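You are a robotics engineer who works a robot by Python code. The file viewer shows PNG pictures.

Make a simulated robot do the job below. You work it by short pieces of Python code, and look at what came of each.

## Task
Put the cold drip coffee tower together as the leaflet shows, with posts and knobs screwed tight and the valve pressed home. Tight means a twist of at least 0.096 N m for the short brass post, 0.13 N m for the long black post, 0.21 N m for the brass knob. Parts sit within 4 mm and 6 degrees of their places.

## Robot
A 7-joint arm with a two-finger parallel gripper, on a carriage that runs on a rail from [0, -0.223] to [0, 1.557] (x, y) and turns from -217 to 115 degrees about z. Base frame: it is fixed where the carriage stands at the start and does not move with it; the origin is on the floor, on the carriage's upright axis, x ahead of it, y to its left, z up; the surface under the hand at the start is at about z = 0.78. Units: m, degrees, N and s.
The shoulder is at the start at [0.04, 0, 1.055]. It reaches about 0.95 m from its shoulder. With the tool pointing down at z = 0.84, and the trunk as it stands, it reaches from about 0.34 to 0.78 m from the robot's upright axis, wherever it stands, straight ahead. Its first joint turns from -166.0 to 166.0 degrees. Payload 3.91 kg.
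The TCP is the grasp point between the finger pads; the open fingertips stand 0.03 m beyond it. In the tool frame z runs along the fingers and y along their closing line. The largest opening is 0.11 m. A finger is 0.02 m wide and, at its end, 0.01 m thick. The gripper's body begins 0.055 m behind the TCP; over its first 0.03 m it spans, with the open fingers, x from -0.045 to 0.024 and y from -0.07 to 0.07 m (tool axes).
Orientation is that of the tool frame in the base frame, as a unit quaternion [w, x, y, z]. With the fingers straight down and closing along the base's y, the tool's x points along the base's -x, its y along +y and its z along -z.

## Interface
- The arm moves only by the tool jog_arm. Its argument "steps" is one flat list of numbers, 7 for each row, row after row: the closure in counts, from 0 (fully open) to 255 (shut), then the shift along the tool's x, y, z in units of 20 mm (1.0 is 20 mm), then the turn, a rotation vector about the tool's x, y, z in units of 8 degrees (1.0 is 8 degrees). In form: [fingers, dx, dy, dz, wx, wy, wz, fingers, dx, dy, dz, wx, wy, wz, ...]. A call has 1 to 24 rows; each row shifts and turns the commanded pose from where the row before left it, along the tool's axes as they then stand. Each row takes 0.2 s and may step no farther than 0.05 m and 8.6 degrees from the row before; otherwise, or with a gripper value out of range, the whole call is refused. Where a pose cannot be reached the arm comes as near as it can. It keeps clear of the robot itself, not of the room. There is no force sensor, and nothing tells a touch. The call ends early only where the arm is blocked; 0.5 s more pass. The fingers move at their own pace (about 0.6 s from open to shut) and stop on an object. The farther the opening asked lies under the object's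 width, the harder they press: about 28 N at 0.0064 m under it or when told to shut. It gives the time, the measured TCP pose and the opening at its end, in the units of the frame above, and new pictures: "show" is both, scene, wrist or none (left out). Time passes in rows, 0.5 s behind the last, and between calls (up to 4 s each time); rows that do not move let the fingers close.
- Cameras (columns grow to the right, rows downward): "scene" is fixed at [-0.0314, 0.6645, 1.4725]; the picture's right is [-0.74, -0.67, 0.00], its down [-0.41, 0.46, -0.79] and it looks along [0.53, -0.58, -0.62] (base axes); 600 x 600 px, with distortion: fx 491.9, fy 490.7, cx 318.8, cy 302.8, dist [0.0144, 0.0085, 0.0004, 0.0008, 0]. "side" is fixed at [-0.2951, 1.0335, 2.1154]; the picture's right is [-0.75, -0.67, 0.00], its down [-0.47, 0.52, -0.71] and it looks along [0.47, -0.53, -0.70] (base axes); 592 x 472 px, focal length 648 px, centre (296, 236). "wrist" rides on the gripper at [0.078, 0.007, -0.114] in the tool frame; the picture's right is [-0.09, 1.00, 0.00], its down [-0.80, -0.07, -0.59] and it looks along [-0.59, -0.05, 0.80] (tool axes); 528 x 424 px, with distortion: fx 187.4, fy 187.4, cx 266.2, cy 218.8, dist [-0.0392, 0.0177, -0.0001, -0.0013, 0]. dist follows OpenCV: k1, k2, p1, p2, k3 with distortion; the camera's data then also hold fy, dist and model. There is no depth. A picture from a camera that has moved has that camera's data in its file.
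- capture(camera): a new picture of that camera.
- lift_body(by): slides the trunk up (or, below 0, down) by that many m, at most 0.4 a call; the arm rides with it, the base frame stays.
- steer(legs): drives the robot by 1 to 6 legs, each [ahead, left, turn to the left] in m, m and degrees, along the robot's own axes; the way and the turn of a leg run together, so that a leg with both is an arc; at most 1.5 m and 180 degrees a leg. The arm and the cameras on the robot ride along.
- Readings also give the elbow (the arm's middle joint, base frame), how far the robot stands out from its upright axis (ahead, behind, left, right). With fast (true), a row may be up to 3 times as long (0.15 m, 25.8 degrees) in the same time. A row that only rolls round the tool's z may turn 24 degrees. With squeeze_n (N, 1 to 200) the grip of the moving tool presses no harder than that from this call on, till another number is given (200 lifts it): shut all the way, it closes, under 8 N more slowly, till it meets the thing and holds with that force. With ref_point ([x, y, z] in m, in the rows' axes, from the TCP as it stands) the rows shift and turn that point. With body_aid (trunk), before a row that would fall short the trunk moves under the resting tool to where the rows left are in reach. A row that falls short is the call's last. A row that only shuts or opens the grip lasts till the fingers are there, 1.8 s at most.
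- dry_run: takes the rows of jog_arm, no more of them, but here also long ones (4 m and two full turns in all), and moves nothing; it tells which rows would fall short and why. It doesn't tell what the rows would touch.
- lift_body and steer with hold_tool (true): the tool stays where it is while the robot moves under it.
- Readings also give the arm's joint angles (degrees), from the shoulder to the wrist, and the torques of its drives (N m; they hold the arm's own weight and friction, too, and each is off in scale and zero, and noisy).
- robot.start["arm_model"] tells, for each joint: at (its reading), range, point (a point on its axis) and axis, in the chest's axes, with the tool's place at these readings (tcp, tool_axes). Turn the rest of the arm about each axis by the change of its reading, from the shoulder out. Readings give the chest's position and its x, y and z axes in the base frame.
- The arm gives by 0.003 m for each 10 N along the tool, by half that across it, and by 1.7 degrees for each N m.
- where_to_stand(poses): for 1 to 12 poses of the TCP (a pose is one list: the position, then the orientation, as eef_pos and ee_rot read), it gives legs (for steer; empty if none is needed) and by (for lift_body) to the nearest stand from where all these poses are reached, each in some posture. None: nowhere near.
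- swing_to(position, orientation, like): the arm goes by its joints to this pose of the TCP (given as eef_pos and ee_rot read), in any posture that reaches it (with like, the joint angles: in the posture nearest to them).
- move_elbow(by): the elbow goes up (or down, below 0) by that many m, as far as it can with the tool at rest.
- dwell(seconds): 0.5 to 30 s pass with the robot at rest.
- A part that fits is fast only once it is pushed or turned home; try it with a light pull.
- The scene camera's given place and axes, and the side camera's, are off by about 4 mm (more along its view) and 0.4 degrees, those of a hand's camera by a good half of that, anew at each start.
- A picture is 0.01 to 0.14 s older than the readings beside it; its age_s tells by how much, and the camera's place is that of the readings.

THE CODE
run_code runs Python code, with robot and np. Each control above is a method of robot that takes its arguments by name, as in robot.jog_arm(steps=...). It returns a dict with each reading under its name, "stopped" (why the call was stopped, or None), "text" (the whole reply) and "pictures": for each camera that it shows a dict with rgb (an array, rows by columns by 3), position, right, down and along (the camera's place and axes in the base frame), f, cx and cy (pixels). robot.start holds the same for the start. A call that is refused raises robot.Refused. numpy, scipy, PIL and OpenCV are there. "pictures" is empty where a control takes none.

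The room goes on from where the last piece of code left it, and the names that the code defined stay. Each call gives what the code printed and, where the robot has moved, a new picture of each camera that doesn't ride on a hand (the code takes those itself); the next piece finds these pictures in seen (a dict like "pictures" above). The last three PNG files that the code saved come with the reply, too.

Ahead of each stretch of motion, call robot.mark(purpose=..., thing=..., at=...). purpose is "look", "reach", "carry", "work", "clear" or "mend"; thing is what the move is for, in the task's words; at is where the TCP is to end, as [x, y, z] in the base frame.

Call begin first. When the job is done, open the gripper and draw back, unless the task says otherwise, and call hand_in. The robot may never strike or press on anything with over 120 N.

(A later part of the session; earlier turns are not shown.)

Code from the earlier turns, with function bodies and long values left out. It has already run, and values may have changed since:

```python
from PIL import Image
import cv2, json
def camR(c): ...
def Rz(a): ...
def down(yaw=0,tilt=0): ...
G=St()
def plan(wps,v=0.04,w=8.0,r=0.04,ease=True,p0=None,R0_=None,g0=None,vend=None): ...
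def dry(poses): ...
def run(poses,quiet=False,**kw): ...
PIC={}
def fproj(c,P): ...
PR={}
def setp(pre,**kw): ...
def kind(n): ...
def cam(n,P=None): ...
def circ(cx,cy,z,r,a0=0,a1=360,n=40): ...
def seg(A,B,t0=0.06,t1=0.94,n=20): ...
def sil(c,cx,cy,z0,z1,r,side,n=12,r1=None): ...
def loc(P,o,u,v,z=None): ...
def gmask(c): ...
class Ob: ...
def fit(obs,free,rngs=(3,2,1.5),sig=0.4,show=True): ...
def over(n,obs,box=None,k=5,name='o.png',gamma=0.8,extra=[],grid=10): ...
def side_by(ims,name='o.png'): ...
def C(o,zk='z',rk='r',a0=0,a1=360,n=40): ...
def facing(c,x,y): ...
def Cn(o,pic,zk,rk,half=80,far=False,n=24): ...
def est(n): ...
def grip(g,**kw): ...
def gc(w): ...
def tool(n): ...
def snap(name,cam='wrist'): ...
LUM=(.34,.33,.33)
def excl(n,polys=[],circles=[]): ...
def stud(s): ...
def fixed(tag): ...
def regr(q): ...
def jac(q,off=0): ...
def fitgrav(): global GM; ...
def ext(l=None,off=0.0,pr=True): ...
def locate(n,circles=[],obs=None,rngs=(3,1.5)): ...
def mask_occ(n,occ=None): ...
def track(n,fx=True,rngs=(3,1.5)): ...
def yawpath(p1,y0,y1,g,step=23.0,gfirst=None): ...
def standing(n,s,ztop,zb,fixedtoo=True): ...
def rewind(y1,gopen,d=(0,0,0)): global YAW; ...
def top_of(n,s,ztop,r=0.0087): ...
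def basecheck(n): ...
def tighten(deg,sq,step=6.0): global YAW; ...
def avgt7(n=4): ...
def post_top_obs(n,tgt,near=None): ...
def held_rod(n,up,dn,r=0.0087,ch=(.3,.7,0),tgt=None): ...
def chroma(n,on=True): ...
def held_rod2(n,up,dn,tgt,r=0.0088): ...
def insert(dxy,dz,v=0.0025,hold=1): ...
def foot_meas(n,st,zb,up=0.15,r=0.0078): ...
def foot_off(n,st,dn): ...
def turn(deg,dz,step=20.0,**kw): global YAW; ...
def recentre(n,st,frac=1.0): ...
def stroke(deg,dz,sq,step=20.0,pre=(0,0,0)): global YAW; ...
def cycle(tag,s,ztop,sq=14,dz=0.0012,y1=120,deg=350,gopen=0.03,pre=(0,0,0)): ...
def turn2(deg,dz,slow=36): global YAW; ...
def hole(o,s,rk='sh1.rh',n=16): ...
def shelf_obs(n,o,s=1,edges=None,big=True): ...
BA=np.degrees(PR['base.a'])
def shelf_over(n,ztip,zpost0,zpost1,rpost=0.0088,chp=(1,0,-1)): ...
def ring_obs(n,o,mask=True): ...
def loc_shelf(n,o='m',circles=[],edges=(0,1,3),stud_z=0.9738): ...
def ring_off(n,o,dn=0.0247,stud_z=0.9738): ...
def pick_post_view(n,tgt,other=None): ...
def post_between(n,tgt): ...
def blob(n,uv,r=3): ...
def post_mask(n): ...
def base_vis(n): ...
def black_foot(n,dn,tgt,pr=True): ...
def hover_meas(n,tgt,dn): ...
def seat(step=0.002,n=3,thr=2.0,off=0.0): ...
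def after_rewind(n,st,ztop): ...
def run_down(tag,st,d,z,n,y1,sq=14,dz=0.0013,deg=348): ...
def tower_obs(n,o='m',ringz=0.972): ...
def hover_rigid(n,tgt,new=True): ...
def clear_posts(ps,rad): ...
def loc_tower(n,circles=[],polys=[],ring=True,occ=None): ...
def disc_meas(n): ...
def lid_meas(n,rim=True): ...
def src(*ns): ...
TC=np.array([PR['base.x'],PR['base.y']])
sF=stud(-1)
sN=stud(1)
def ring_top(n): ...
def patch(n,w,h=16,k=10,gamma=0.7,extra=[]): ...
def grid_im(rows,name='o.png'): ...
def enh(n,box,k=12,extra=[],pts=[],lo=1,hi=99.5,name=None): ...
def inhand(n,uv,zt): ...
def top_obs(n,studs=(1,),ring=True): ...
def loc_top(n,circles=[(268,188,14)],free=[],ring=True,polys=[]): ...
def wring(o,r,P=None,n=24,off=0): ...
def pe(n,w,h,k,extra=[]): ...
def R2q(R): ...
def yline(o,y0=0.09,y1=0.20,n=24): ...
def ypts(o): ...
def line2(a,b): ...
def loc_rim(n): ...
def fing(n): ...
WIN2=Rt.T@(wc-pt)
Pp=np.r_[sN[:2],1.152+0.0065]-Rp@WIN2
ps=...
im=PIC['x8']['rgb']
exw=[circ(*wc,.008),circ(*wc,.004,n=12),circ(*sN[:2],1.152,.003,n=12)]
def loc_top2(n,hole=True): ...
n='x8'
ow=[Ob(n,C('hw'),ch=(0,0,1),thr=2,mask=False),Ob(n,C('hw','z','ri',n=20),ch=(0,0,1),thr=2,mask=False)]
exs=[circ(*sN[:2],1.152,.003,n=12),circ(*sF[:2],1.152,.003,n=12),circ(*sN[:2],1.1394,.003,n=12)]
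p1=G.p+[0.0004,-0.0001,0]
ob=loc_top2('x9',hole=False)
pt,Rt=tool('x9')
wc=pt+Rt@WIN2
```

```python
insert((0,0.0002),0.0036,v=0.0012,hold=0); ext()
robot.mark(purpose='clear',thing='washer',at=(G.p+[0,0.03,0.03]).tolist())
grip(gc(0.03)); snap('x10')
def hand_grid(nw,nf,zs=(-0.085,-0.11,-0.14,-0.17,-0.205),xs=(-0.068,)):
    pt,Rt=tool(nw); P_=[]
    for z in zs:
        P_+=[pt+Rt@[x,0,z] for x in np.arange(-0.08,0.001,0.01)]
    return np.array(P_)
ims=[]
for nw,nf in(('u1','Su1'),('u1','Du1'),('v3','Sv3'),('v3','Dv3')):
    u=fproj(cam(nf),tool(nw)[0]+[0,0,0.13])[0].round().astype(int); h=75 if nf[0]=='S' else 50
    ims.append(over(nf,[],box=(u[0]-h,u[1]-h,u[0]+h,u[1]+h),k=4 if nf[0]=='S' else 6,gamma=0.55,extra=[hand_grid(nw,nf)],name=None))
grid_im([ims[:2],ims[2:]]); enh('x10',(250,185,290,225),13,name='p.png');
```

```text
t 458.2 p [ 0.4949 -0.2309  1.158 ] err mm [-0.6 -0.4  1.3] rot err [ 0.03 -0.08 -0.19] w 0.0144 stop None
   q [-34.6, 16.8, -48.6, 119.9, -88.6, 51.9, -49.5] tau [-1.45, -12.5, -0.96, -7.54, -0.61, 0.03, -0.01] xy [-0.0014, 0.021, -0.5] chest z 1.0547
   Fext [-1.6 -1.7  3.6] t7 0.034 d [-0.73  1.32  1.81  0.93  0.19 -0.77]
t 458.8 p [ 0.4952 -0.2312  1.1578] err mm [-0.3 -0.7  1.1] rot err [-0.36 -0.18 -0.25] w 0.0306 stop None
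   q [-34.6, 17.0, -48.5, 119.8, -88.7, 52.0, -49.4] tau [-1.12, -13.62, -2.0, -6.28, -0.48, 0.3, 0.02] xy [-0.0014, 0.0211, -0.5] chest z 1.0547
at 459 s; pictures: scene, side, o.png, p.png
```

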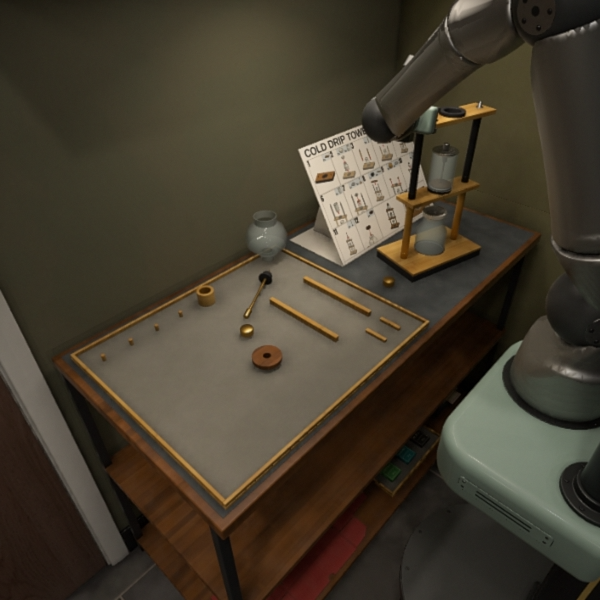

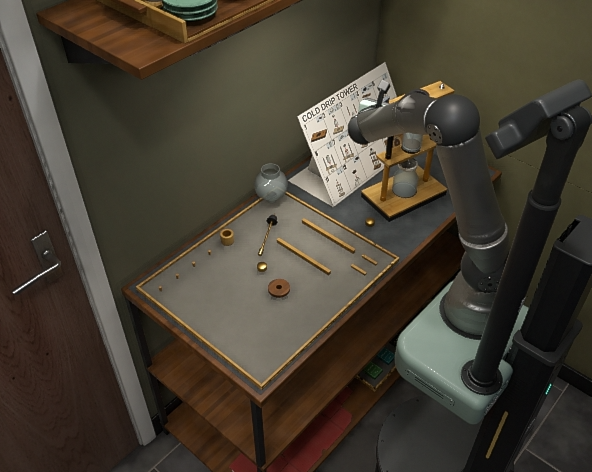

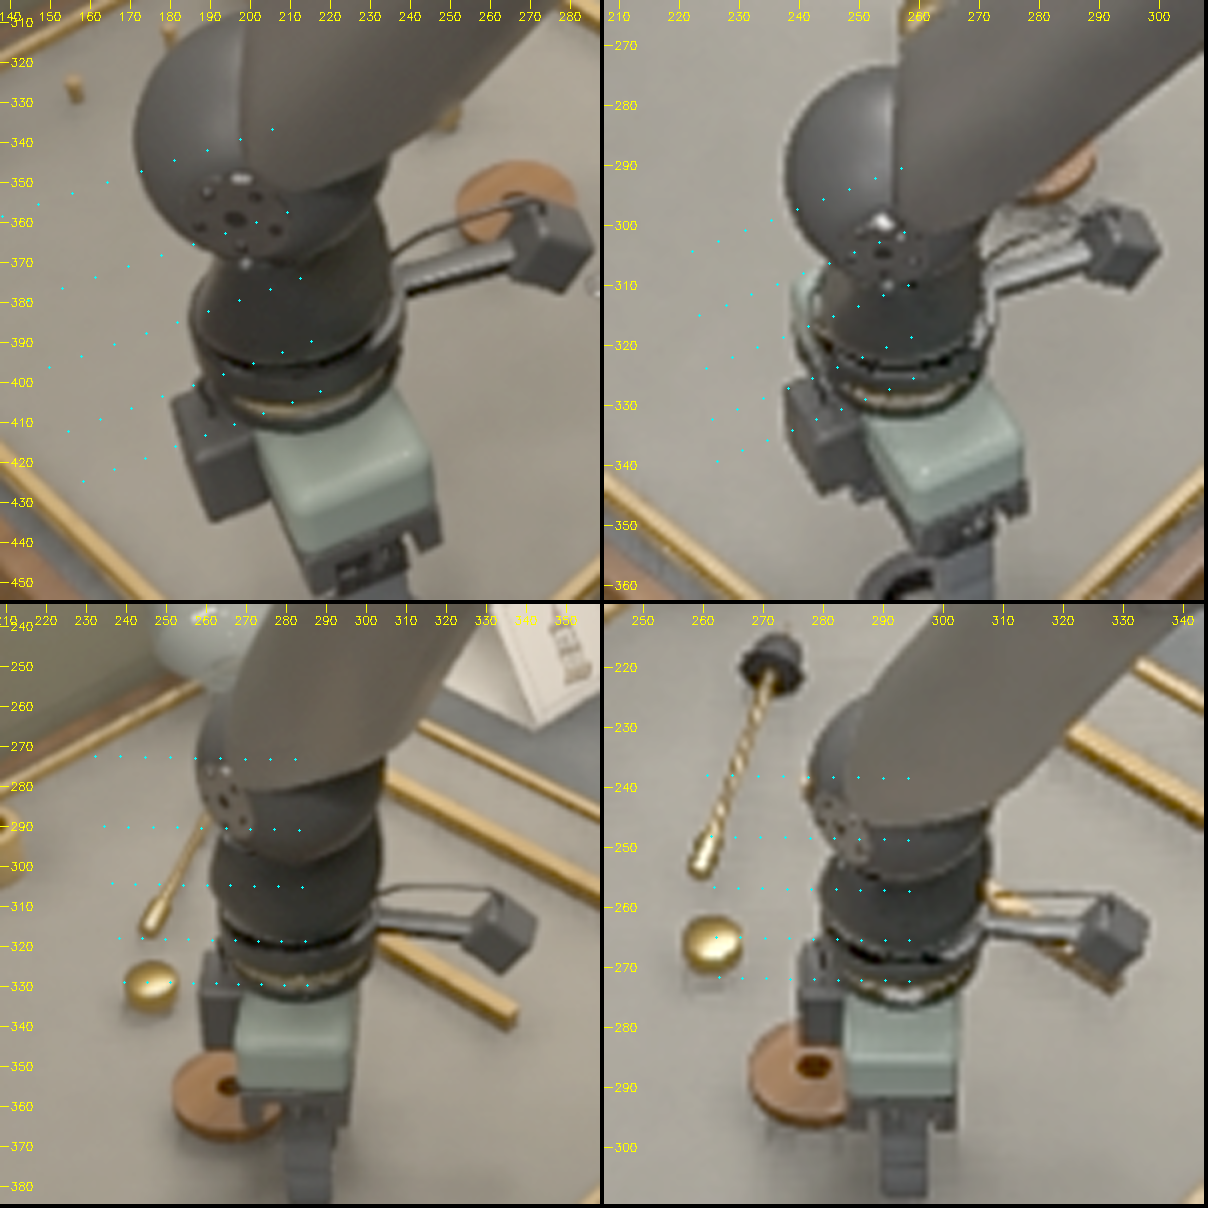

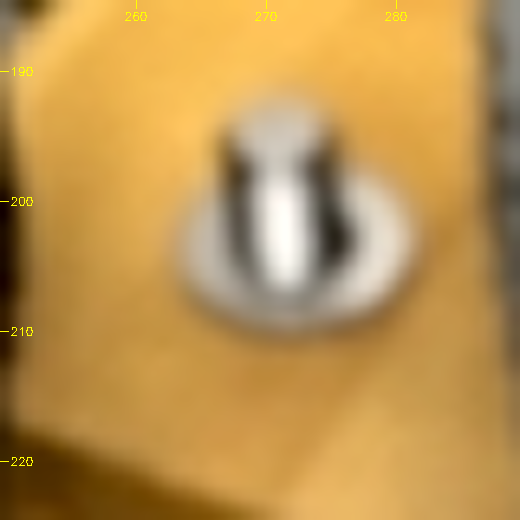

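```python
K1=np.array([0.477,-0.154,0.79]); K2=np.array([0.587,0.193,0.797])
def best_views(w,k=6):
    L=[]
    for n,c in PIC.items():
        if kind(n)!='W': continue
        c=cam(n); X=(w-c['position'])@camR(c).T
        if X[2]<0.02 or np.hypot(X[0],X[1])>1.7*X[2]: continue
        u=fproj(c,w)[0]
        if 20<u[0]<508 and 20<u[1]<404 and not gmask(PIC[n])[int(u[1]),int(u[0])]: L.append((round(float(X[2]),3),n))
    return [n for _,n in sorted(L)[:k]]
v1=best_views(K1,5); v2=best_views(K2,5); print(v1,v2)
def kmodel(w,z0,z1,r=.013): return [circ(w[0],w[1],z0,r,n=20),circ(w[0],w[1],z1,r,n=20)]
grid_im([[pe(n,K1,19,7,kmodel(K1,.78,.792)) for n in v1[:3]+['x1']],[pe(n,K1,10,13,kmodel(K1,.78,.792)) for n in ('Su7','Du7')]+[pe(n,K2,10,13,kmodel(K2,.7875,.7995)) for n in ('Su7','Du7')],[pe(n,K2,19,7,kmodel(K2,.7875,.7995)) for n in v2[:4]]])
```

```text
['c5', 'c4', 'p6', 'x6', 'x7'] ['y2', 'q1', 'c1', 'y1', 'w0']
at 459 s; pictures: o.png
```

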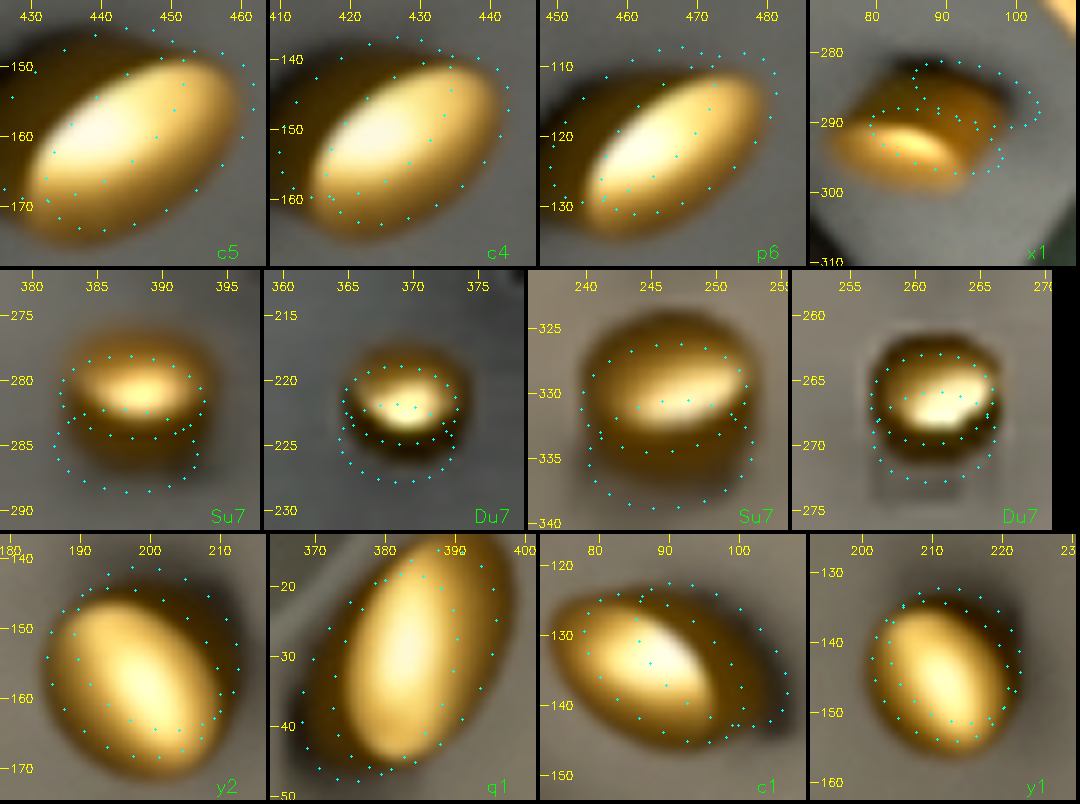

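```python
setp('kn1',x=.479,y=-.156,z=.795,r=.0135,zb=.780); setp('kn2',x=.589,y=.191,z=.802,r=.0135,zb=.7875)
def knob_obs(n,o,half=85,mask=False,ch=(1,0,-1)): return [Ob(n,Cn(o,n,'z','r',far=True,half=half),ch=ch,thr=1,mask=mask)]
o1=sum([knob_obs(n,'kn1') for n in('c5','c4','p6','x1','v5','Su7','Du7')],[]); o2=sum([knob_obs(n,'kn2') for n in('y2','q1','c1','y1','w0','Su7','Du7')],[])
fit(o1,['kn1.x','kn1.y','kn1.z','kn1.r'],rngs=(3,2,1.5)); fit(o2,['kn2.x','kn2.y','kn2.z','kn2.r'],rngs=(3,2,1.5))
def km(o): return [circ(PR[o+'.x'],PR[o+'.y'],PR[o+'.z'],PR[o+'.r'],n=24),circ(PR[o+'.x'],PR[o+'.y'],PR[o+'.zb'],PR[o+'.r'],n=24)]
grid_im([[pe(n,K1,24,6,km('kn1')) for n in('c4','x1')]+[pe(n,K1,10,14,km('kn1')) for n in ('Su7','Du7')],[pe(n,K2,24,6,km('kn2')) for n in ('y2','c1')]+[pe(n,K2,10,14,km('kn2')) for n in ('Su7','Du7')]])
```

```text
kn1.x=475.1(0.1) kn1.y=-155.1(0.1) kn1.z=792.8(0.2) kn1.r=7.6(0.2)
  Du7 24 med|r| 0.15;  Su7 24 med|r| 0.11;  c4 23 med|r| 0.24;  c5 8 med|r| 0.47;  p6 24 med|r| 0.13;  v5 24 med|r| 0.34;  x1 19 med|r| 0.81;
kn2.x=587.6(0.1) kn2.y=190.4(0.2) kn2.z=792.8(0.4) kn2.r=10.6(0.2)
  Du7 21 med|r| 0.54;  Su7 24 med|r| 0.50;  c1 22 med|r| 0.69;  q1 21 med|r| 0.66;  w0 21 med|r| 0.49;  y1 24 med|r| 0.50;  y2 24 med|r| 0.73;
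at 459 s; pictures: o.png
```

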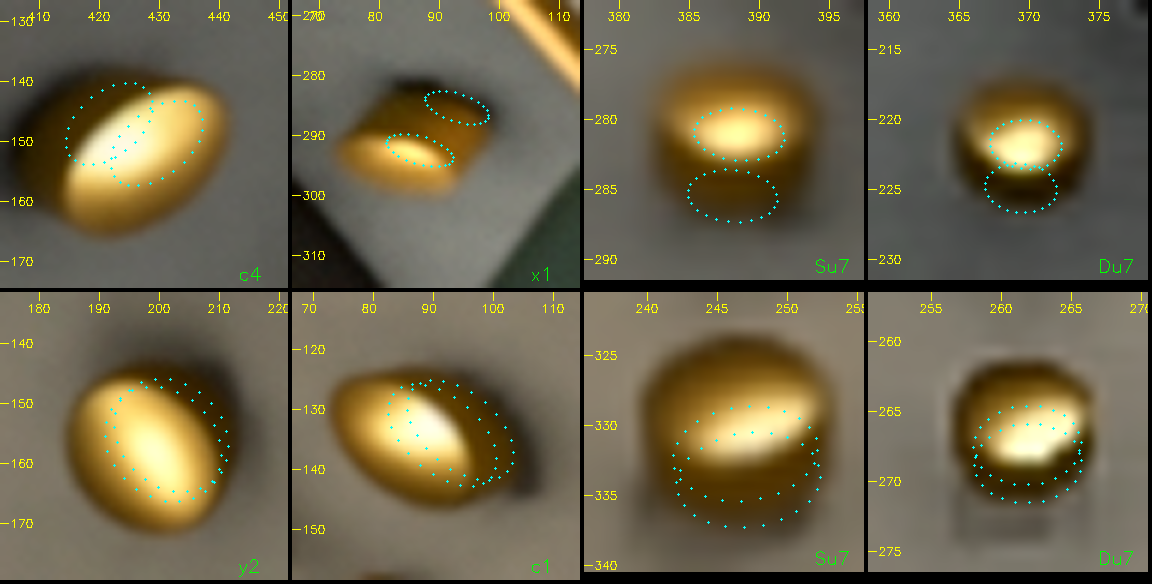

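```python
setp('kn1',x=.478,y=-.156,z=.797,r=.0135,zb=.780); setp('kn2',x=.588,y=.192,z=.804,r=.0135,zb=.7875)
vs1=('c5','c4','p6','x1','v5','Su7','Du7'); vs2=('y2','q1','c1','y1','w0','Su7','Du7')
for n in set(vs1+vs2): chroma(n)
def kobs(n,o,half=85,mask=False):
    return [Ob(n,Cn(o,n,'z','r',far=True,half=half),ch=(1,0,0),pol=1,thr=1.5,mask=mask)]
o1=sum([kobs(n,'kn1') for n in vs1],[]); o2=sum([kobs(n,'kn2') for n in vs2],[])
for o in o1+o2: o.pol=0
fit(o1,['kn1.x','kn1.y','kn1.z','kn1.r'],rngs=(2.5,2,1.5)); fit(o2,['kn2.x','kn2.y','kn2.z','kn2.r'],rngs=(2.5,2,1.5))
for n in set(vs1+vs2): chroma(n,False)
grid_im([[pe(n,K1,24,6,km('kn1')) for n in('c4','x1')]+[pe(n,K1,10,14,km('kn1')) for n in ('Su7','Du7')],[pe(n,K2,24,6,km('kn2')) for n in ('y2','c1')]+[pe(n,K2,10,14,km('kn2')) for n in ('Su7','Du7')]])
```

```text
kn1.x=477.5(0.1) kn1.y=-157.8(0.1) kn1.z=794.9(0.2) kn1.r=13.6(0.1)
  Du7 24 med|r| 0.14;  Su7 24 med|r| 0.11;  c4 24 med|r| 0.15;  c5 24 med|r| 0.69;  p6 24 med|r| 0.89;  v5 24 med|r| 0.27;  x1 24 med|r| 1.21;
kn2.x=587.3(0.1) kn2.y=191.3(0.1) kn2.z=803.3(0.3) kn2.r=13.1(0.2)
  Du7 24 med|r| 0.06;  Su7 24 med|r| 0.07;  c1 24 med|r| 0.45;  q1 24 med|r| 0.33;  w0 24 med|r| 0.28;  y1 24 med|r| 0.17;  y2 24 med|r| 0.34;
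at 459 s; pictures: o.png
```

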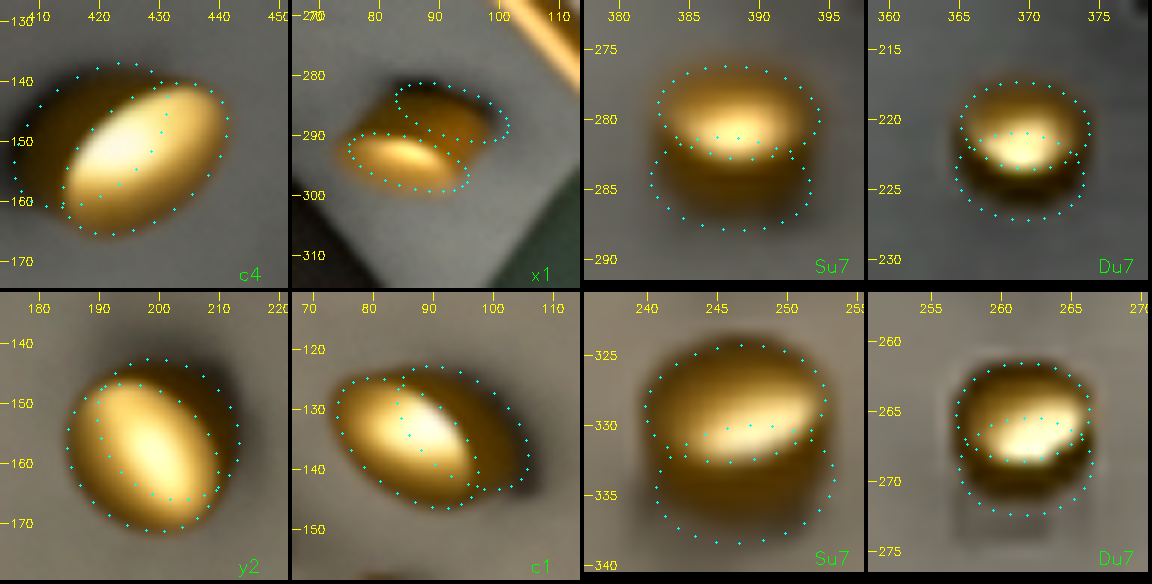

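```python
KH=np.array([PR['kn1.x'],PR['kn1.y'],0.842]); Rk=down(58)
ps=plan([(G.p+[-0.003,0.012,0.03],None,None),([0.475,-0.13,1.185],down(100,-62),None),([0.46,-0.075,1.03],down(70,-12),gc(0.042)),(KH+[-0.005,0.035,0.07],Rk,None),(KH+[0,0,0.015],Rk,None),(KH,Rk,None)],v=0.04,w=8,r=0.04)
def hand_pts(w=0.04):
    P_=[[x,y,z] for x in(-.024,.024) for y in np.linspace(-.07,.07,5) for z in(-.055,-.08,-.105)]+[[-.045,y,z] for y in(-.02,.02) for z in(-.055,-.1)]
    P_+=[[.042*np.cos(a),.042*np.sin(a),z] for a in np.arange(0,6.28,.5) for z in(-.11,-.14,-.17,-.205,-.235)]
    P_+=[[.078+a+.008,.007+b,-.114+c-.008] for a in(-.018,.018) for b in(-.014,.014) for c in(-.018,.018)]+[[.06,.007,-.125]]
    P_+=[[x,s*(w/2+t),z] for x in(-.01,.01) for s in(-1,1) for t,z in((0,.03),(.01,.03),(.015,0),(.015,-.05))]
    return np.array(P_)
def box_d(Pw,hu,hv,z0,z1,u0=0,v0=0):
    q=(Pw[:,:2]-TC)@Rz(BA)[:2,:2]; d=np.c_[np.abs(q[:,0]-u0)-hu,np.abs(q[:,1]-v0)-hv,np.abs(Pw[:,2]-(z0+z1)/2)-(z1-z0)/2]; return np.linalg.norm(np.maximum(d,0),axis=1).min()
TOWER=[(.07,.115,.78,.804),(.03,.105,.954,.964),(.03,.105,1.129,1.14),(.009,.009,.8,1.152,0,.085),(.009,.009,.8,1.152,0,-.085),(.03,.03,.8,1.148)]
def clear_tower(ps,pts=None):
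    return [int(1e3*min(box_d(p_+(hand_pts(0.11*(1-g/255)) if pts is None else pts)@R_.T,*b) for b in TOWER)) for p_,R_,g in ps]
print(len(ps),clear_tower(ps)); print(clear_tower([(KH-[0,0,z],Rk,gc(.042)) for z in(.01,.02,.03)])); dry(ps)
```

```text
18 [3, 22, 41, 65, 74, 83, 95, 112, 116, 94, 76, 69, 63, 59, 40, 27, 21, 22]
[27, 27, 27]
DRY 18 every row is in reach
at 459 s; pictures: scene, side
```

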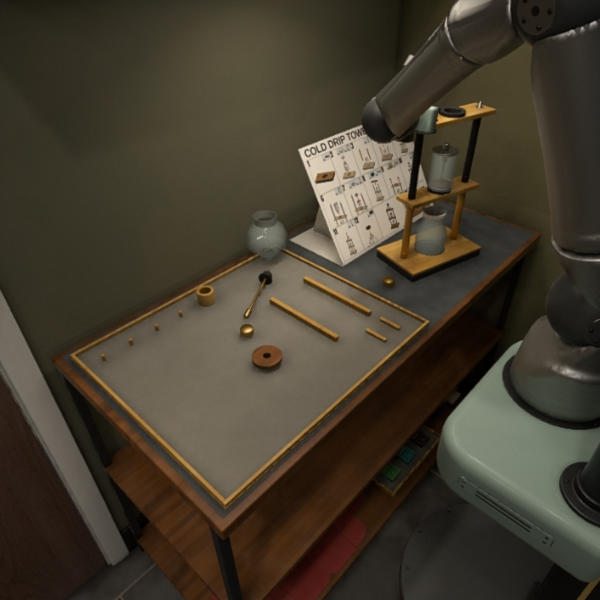

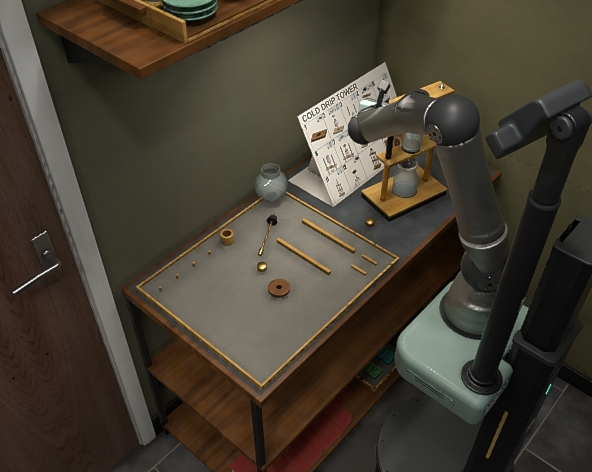

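```python
robot.mark(purpose='reach',thing='brass knob',at=[KH[0],KH[1],0.813])
run(ps); ext(); snap('n1'); fixed('n1'); print(G.last['elbow'])
chroma('n1'); keep={k:PR[k] for k in PR if k.startswith('kn1.')}
ok=kobs('n1','kn1',half=100,mask=True); ok[0].pol=0; fit(ok,['kn1.x','kn1.y','kn1.r'],rngs=(4,2,1.5)); chroma('n1',False); print(tool('n1')[0])
im=PIC['n1']['rgb']; Image.fromarray(cv2.resize(im,None,fx=2,fy=2,interpolation=cv2.INTER_CUBIC)).save('p.png')
over('n1',ok,box=(235,155,305,215),k=10,extra=km('kn1'));
```

```text
t 462.8 p [ 0.4772 -0.1566  0.8414] err mm [-0.3  1.2 -0.6] rot err [ 0.    0.   -0.26] w 0.0414 stop None
   q [2.7, 38.9, -23.7, 112.9, 27.0, 33.7, -102.6] tau [-0.03, -24.65, -2.75, -5.64, -0.03, -0.03, -0.05] xy [-0.0014, 0.021, -0.5] chest z 1.0551
   Fext [-0.1  0.1  0.5] t7 0.019 d [ 0.69 -0.06  0.21  0.17  0.03 -0.09]
[0.3008, -0.0092, 1.328]
kn1.x=475.9(0.2) kn1.y=-158.8(0.2) kn1.r=13.8(0.2)
  n1 24 med|r| 0.14;
[ 0.4766 -0.1576  0.8419]
at 463 s; pictures: scene, side, p.png, o.png
```

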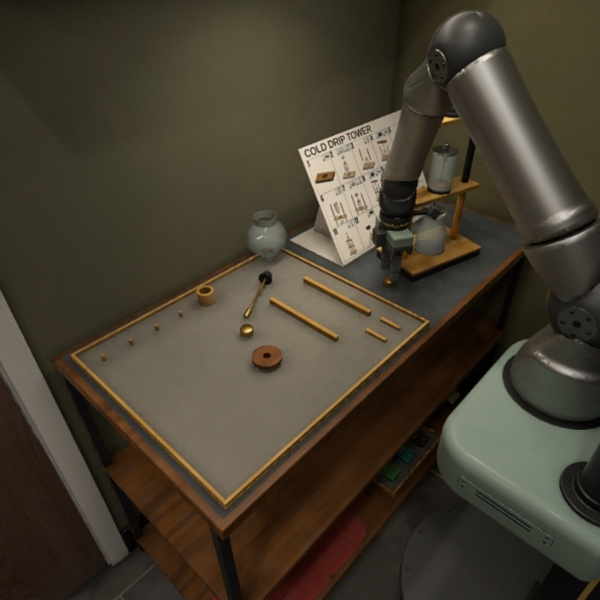

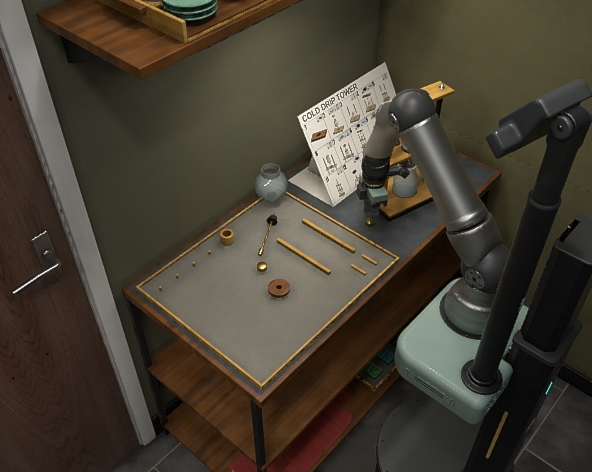

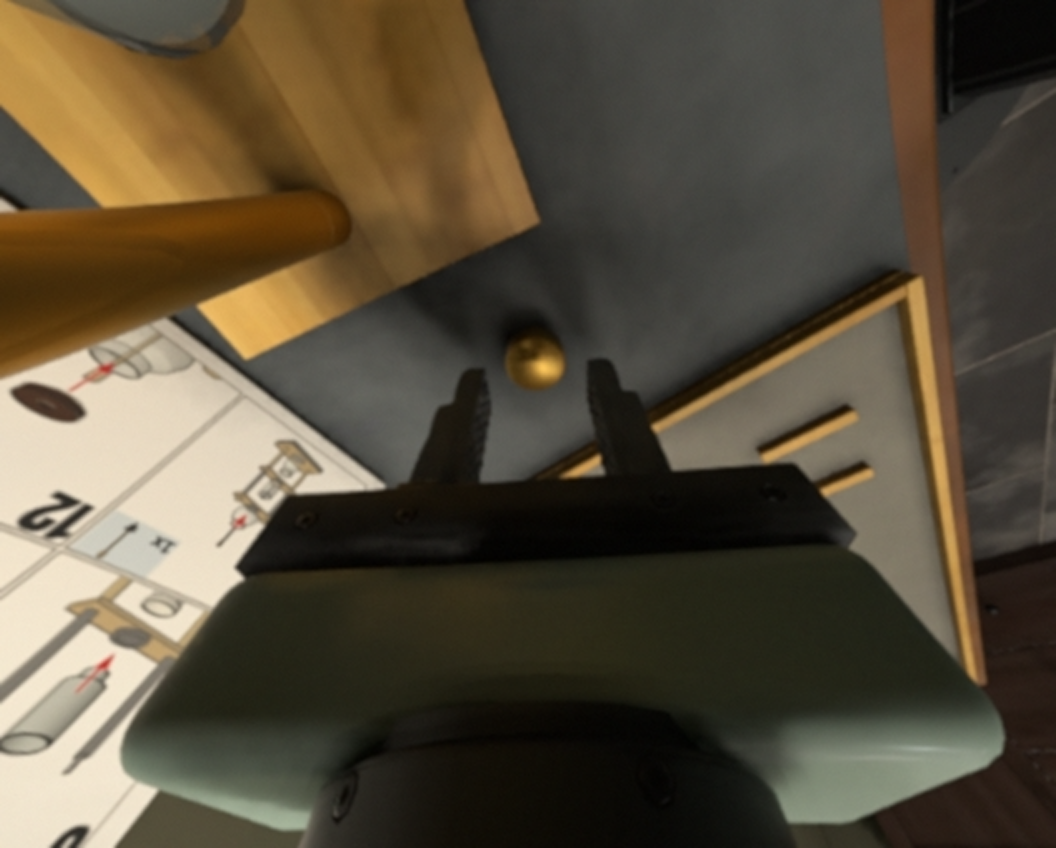

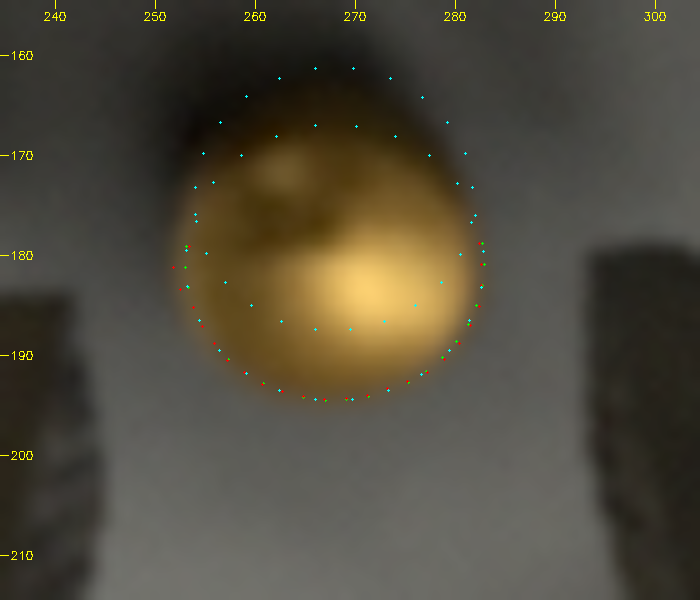

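```python
d=np.array([PR['kn1.x'],PR['kn1.y'],0.8122])-tool('n1')[0]; print(d)
run(plan([(G.p+[d[0],d[1],-0.012],None,None),(G.p+d,None,gc(0.036))],v=0.012,r=0.005)); ext(); snap('n2')
def knob_in_hand(n,zt,half=75,show=True):
    pt,Rt=tool(n); setp('hk',x=pt[0],y=pt[1],z=pt[2]-zt,r=0.0137,zb=pt[2]-zt-0.0155); chroma(n)
    ok=[Ob(n,Cn('hk',n,'z','r',far=True,half=half),ch=(1,0,0),thr=1.5,mask=False)]; fit(ok,['hk.x','hk.y']+(['hk.r'] if half>=90 else []),rngs=(4,2,1.5),show=show); chroma(n,False)
    w=Rt.T@(np.array([PR['hk.x'],PR['hk.y'],PR['hk.z']])-pt); print('knob in hand',(w*1e3).round(2)); return ok,w
ob=base_vis('n2'); fit(ob,['n2#'],rngs=(4,2,1.5)); print(tool('n2')[0],est('n2')[0])
ok,w=knob_in_hand('n2',tool('n2')[0][2]-0.795,half=100)
over('n2',ok,box=(235,160,305,225),k=10,extra=km('hk'));
```

```text
[-0.0006 -0.0012 -0.0297]
t 463.8 p [ 0.4745 -0.1588  0.8128] err mm [-2.4  0.2  0.5] rot err [-0.01  0.26 -0.26] w 0.0352 stop None
   q [5.0, 42.2, -21.1, 112.8, 28.6, 30.3, -104.1] tau [-0.09, -25.12, -2.43, -5.83, -0.18, 0.18, -0.18] xy [-0.0014, 0.021, -0.5] chest z 1.0551
   Fext [-0.3 -0.2  0.1] t7 -0.111 d [ 0.63  0.25  0.37 -0.51 -0.12  0.12]

  n2 19 med|r| 0.10;
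[ 0.4759 -0.159   0.8125] [ 0.475  -0.158   0.8129]
hk.x=477.8(0.1) hk.y=-158.1(0.2) hk.r=13.7(0.1)
  n2 24 med|r| 0.08;
knob in hand [-1.76 -1.11 17.47]
at 464 s; pictures: scene, side, o.png
```

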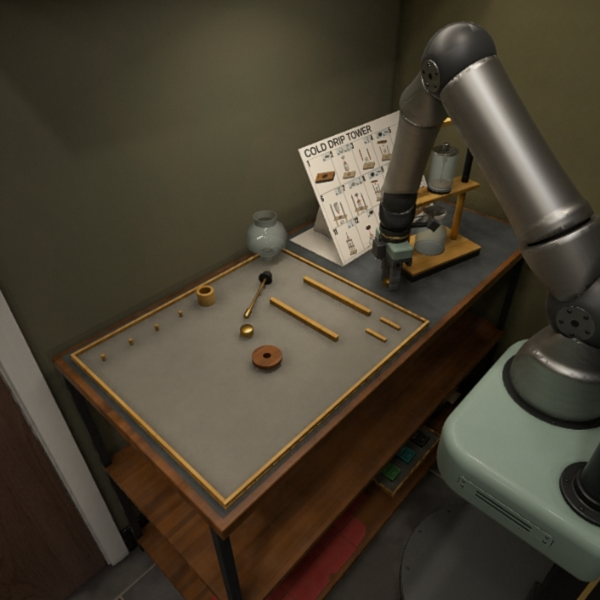

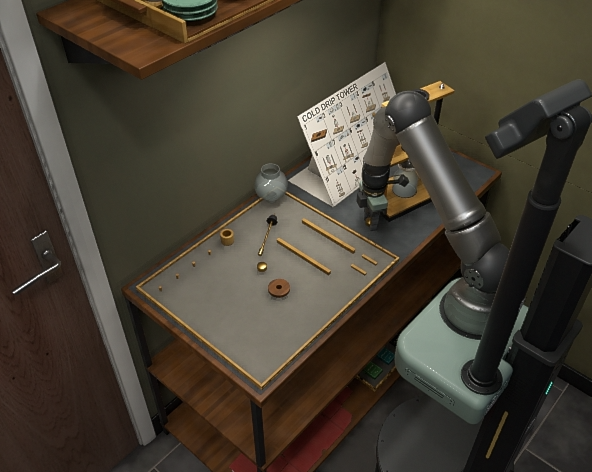

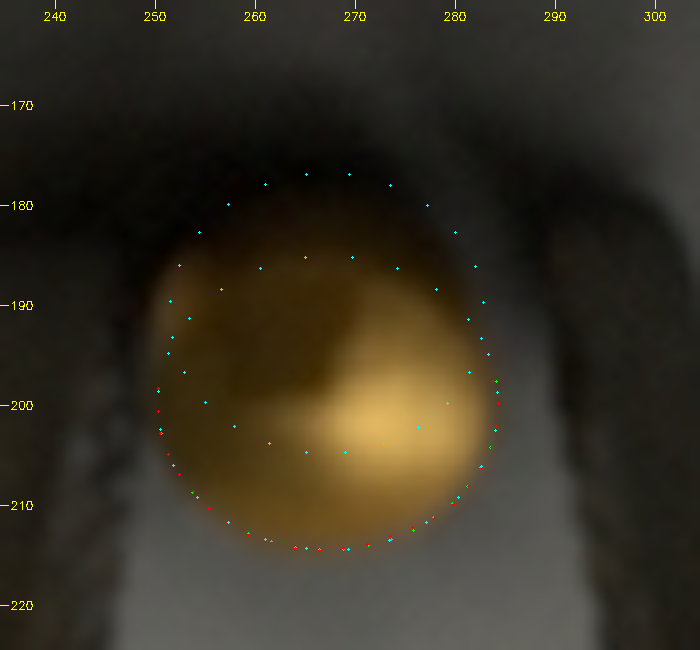

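```python
run([(G.p+[0.0015,0.0007,0],G.R.copy(),G.g)]); snap('n3')
ok,w=knob_in_hand('n3',0.0175,half=100)
if abs(w[0])<0.001:
    grip(255,squeeze_n=14); ext(); snap('n4'); ok,w=knob_in_hand('n4',0.0175,half=70)
    over('n4',ok,box=(235,160,305,225),k=10,extra=km('hk'));
```

```text
t 464.3 p [ 0.4761 -0.1585  0.8115] err mm [-2.3 -0.2 -0.8] rot err [ 0.04  0.16 -0.26] w 0.0352 stop None
   q [5.0, 42.4, -21.0, 112.4, 28.6, 30.4, -104.0] tau [-1.31, -25.09, -2.68, -5.63, -0.22, 0.24, -0.01] xy [-0.0014, 0.021, -0.5] chest z 1.0551
hk.x=478.6(0.1) hk.y=-156.9(0.2) hk.r=13.9(0.1)
  n3 24 med|r| 0.13;
knob in hand [-1.51  0.32 17.5 ]
at 464 s; pictures: scene, side
```

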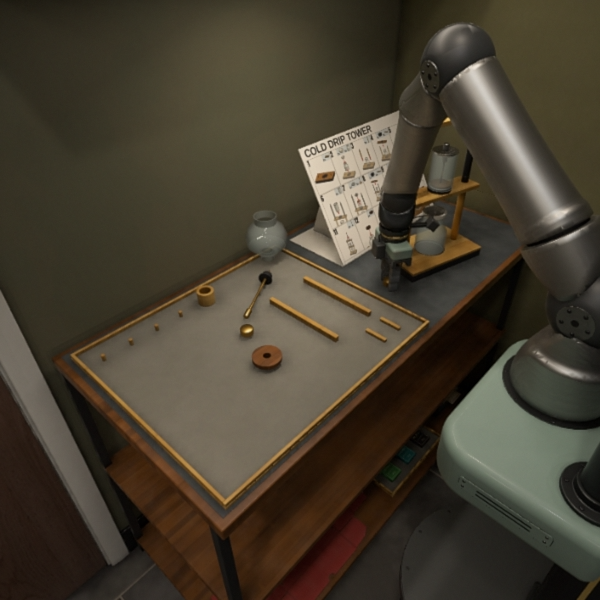

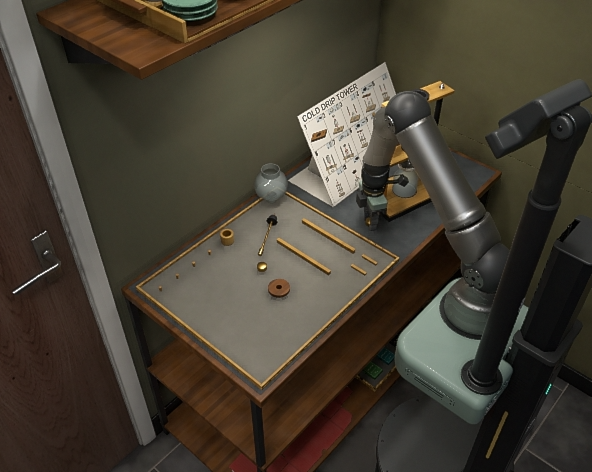

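```python
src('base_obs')
ob=[]
for n in('n1','n2','n3'):
    ob+=[Ob(n,lambda P,c:seg(loc(P,'base',-.0699,.115),loc(P,'base',.05,.115),0.03,1,20),ch=LUM,thr=1),Ob(n,lambda P,c:seg(loc(P,'base',-.0699,.115),loc(P,'base',-.0699,0.0),0.03,1,20),ch=LUM,thr=1)]
    ob+=[Ob(n,lambda P,c,s=s:sil(c,*sN[:2],0.812,0.87,.0088,s,10),ch=(0,0.5,1),thr=1) for s in(-1,1)]
    ob+=[Ob(n,yline('L'+k,-0.08,0.0,10),ch=(.6,.4,-.3),thr=1) for k in '12']+[Ob(n,yline('L'+k,-0.25,0.0,16),ch=(.6,.4,-.3),thr=1) for k in '3']
fit(ob,['n1#','n2#','n3#'],rngs=(3,2,1.5))
ok=[]
for n in('n1','n2','n3'): chroma(n); ok+=[Ob(n,Cn('kn1',n,'z','r',far=True,half=100),ch=(1,0,0),thr=1.5,mask=False)]; print(tool(n)[0])
fit(ok,['kn1.x','kn1.y','kn1.z','kn1.r'],rngs=(4,2,1.5))
for n in('n1','n2','n3'): chroma(n,False)
pt,Rt=tool('n3'); print(Rt.T@(np.array([PR['kn1.x'],PR['kn1.y'],PR['kn1.z']])-pt)*1e3)
over('n3',ob+ok,box=(0,0,528,260),k=2);
```

```text
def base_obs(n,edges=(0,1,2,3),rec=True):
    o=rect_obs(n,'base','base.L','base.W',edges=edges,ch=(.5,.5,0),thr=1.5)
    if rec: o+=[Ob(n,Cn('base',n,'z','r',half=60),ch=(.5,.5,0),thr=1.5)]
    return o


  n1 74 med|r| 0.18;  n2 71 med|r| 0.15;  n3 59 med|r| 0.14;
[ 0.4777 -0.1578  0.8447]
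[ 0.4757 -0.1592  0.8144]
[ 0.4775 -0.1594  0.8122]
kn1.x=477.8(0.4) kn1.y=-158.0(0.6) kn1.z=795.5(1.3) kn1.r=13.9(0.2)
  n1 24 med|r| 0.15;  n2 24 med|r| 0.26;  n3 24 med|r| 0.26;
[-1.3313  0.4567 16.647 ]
at 464 s; pictures: o.png
```

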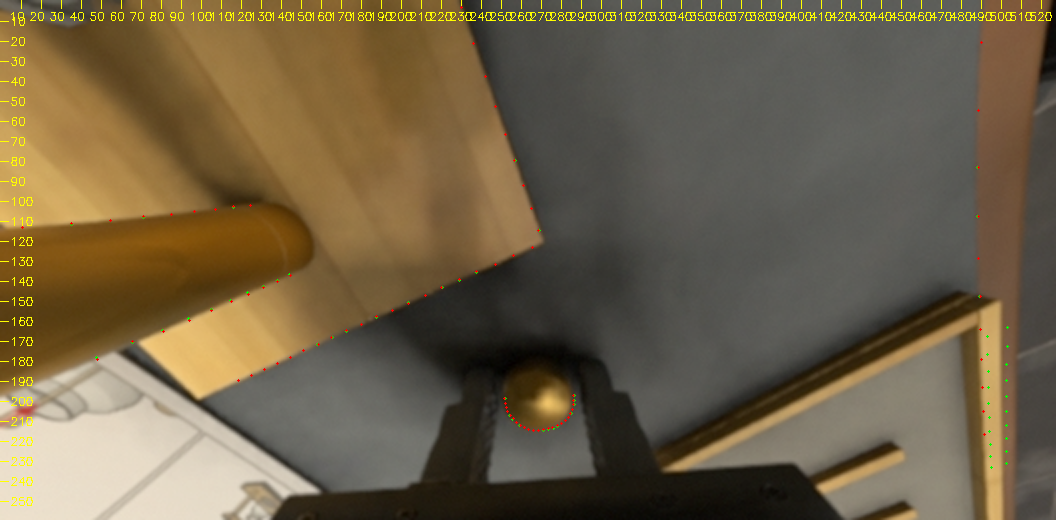

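```python
p1=G.p+[0.0005,0.0009,0]
run([(p1,G.R.copy(),G.g),(p1,G.R.copy(),255)],squeeze_n=14); ext(); snap('n4')
n='n4'; ob=[Ob(n,lambda P,c:seg(loc(P,'base',-.0699,.115),loc(P,'base',.05,.115),0.03,1,20),ch=LUM,thr=1),Ob(n,lambda P,c:seg(loc(P,'base',-.0699,.115),loc(P,'base',-.0699,0.0),0.03,1,20),ch=LUM,thr=1)]
ob+=[Ob(n,lambda P,c,s=s:sil(c,*sN[:2],0.812,0.87,.0088,s,10),ch=(0,0.5,1),thr=1) for s in(-1,1)]+[Ob(n,yline('L3',-0.25,0.0,16),ch=(.6,.4,-.3),thr=1)]
fit(ob,['n4#'],rngs=(3,2,1.5)); print(tool(n)[0],est(n)[0])
ZT=tool(n)[0][2]-0.7953
ok,KIN=knob_in_hand('n4',ZT,half=70); over('n4',ok,box=(235,160,305,225),k=10,extra=km('hk'));
```

```text
t 465.3 p [ 0.4759 -0.1562  0.8125] err mm [-3.   1.2  0.2] rot err [-0.06  0.1  -0.26] w 0.0273 stop None
   q [4.8, 42.4, -21.0, 112.6, 28.6, 30.3, -103.8] tau [-0.84, -24.88, -2.46, -6.09, -0.1, 0.14, -0.13] xy [-0.0014, 0.021, -0.5] chest z 1.0551
   Fext [-0.9 -0.3  0.7] t7 -0.061 d [-0.12  0.53  0.34 -0.78 -0.04  0.08]

  n4 58 med|r| 0.20;
[ 0.4779 -0.1577  0.8125] [ 0.4767 -0.1564  0.8121]
hk.x=477.5(0.1) hk.y=-157.8(0.1)
  n4 24 med|r| 0.10;
knob in hand [ 0.33  0.34 17.18]
at 465 s; pictures: scene, side, o.png
```

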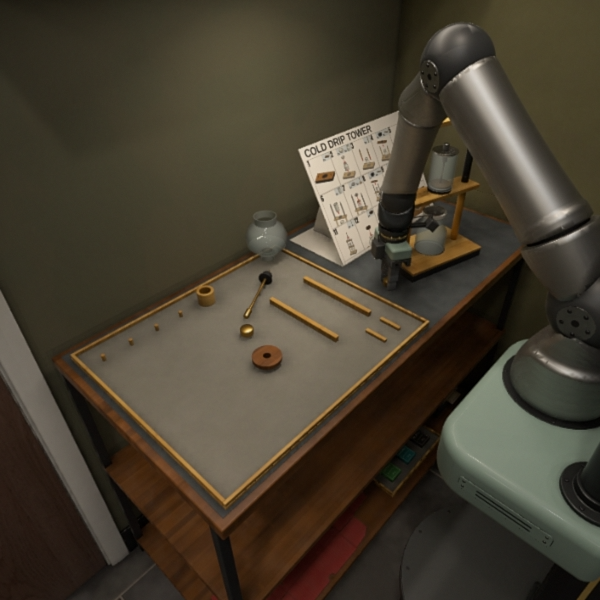

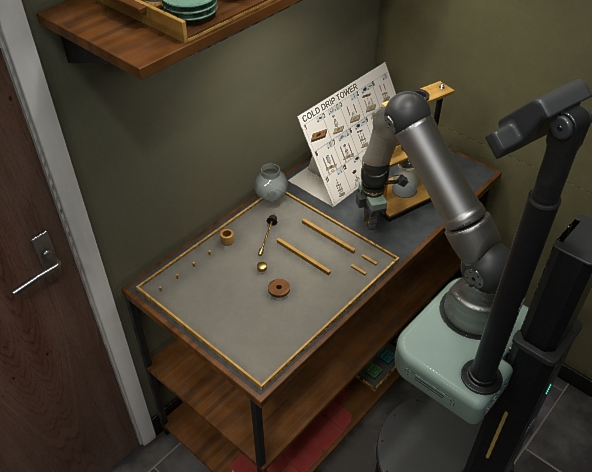

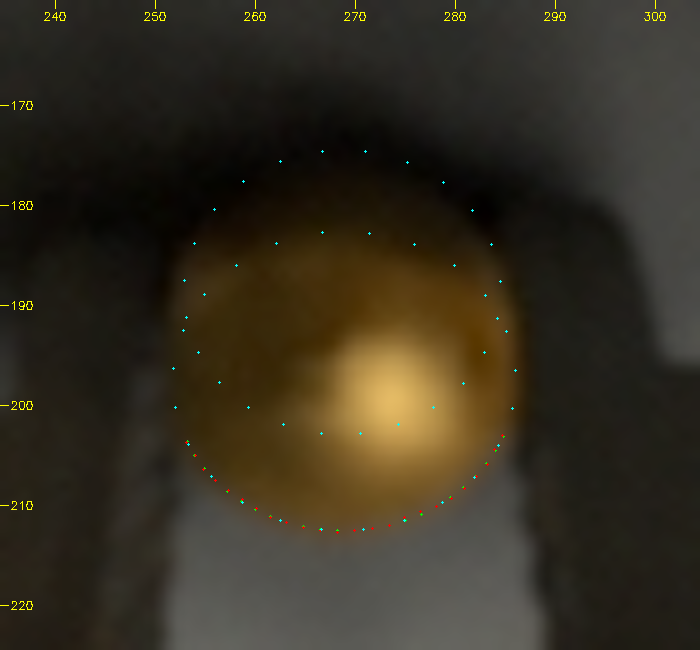

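```python
KIN=np.array([0.0005,0.0002,0.033]); YAW=112; Rk=down(YAW)
tgt=np.r_[sN[:2],1.1875]-np.r_[(Rk@KIN)[:2],0]
ps=plan([(G.p+[0,0.003,0.03],None,255),([0.47,-0.11,0.93],down(58),None),([0.47,-0.10,1.12],down(75),None),([0.482,-0.15,1.215],down(95),None),(np.r_[tgt[:2],1.215],Rk,None),(tgt,Rk,None)],v=0.045,w=8,r=0.04)
print(len(ps),clear_tower(ps,hand_pts(0.028))); dry(ps)
robot.mark(purpose='carry',thing='brass knob',at=[tgt[0],tgt[1],1.181])
run(ps); ext(); snap('n5'); fixed('n5')
ob=loc_top('n5',circles=[(268,194,24)]); pt,Rt=tool('n5'); kc=pt+Rt@KIN; print('to stud',(sN[:2]-kc[:2])*1e3,'gap',(kc[2]-1.1512)*1e3)
a=over('n5',ob,box=(120,0,400,240),k=4,extra=[circ(*sN[:2],1.1512,.003,n=12),circ(*sN[:2],1.1414,.008,n=20)],name=None)
b=enh('Sn5',(405,90,440,130),14,extra=[circ(*sN[:2],1.1512,.003,n=12),circ(*kc,.014)])
side_by([a,b])
```

```text
16 [29, 29, 46, 64, 58, 50, 48, 74, 100, 85, 69, 48, 34, 29, 14, 8]
DRY 16 every row is in reach
t 468.9 p [ 0.4992 -0.251   1.1868] err mm [-1.6  0.6 -0.7] rot err [ 0.06  0.1  -0.4 ] w 0.0273 stop None
   q [8.5, 23.7, -31.8, 75.2, 12.2, 84.6, -151.2] tau [-1.29, -22.85, -2.23, -9.54, -0.15, 0.05, -0.05] xy [-0.0014, 0.021, -0.5] chest z 1.0548
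   Fext [-0.  -0.2 -0.9] t7 0.019 d [-0.57 -0.53  0.09 -0.26 -0.08 -0.01]
n5 tool [ 0.5025 -0.2527  1.1875] tilt [ 0.  -0.1] est [ 0.5004 -0.2512  1.187 ] n 61 med 0.14
to stud [-1.6429  1.1162] gap 3.3373380023768995
at 469 s; pictures: scene, side, o.png
```

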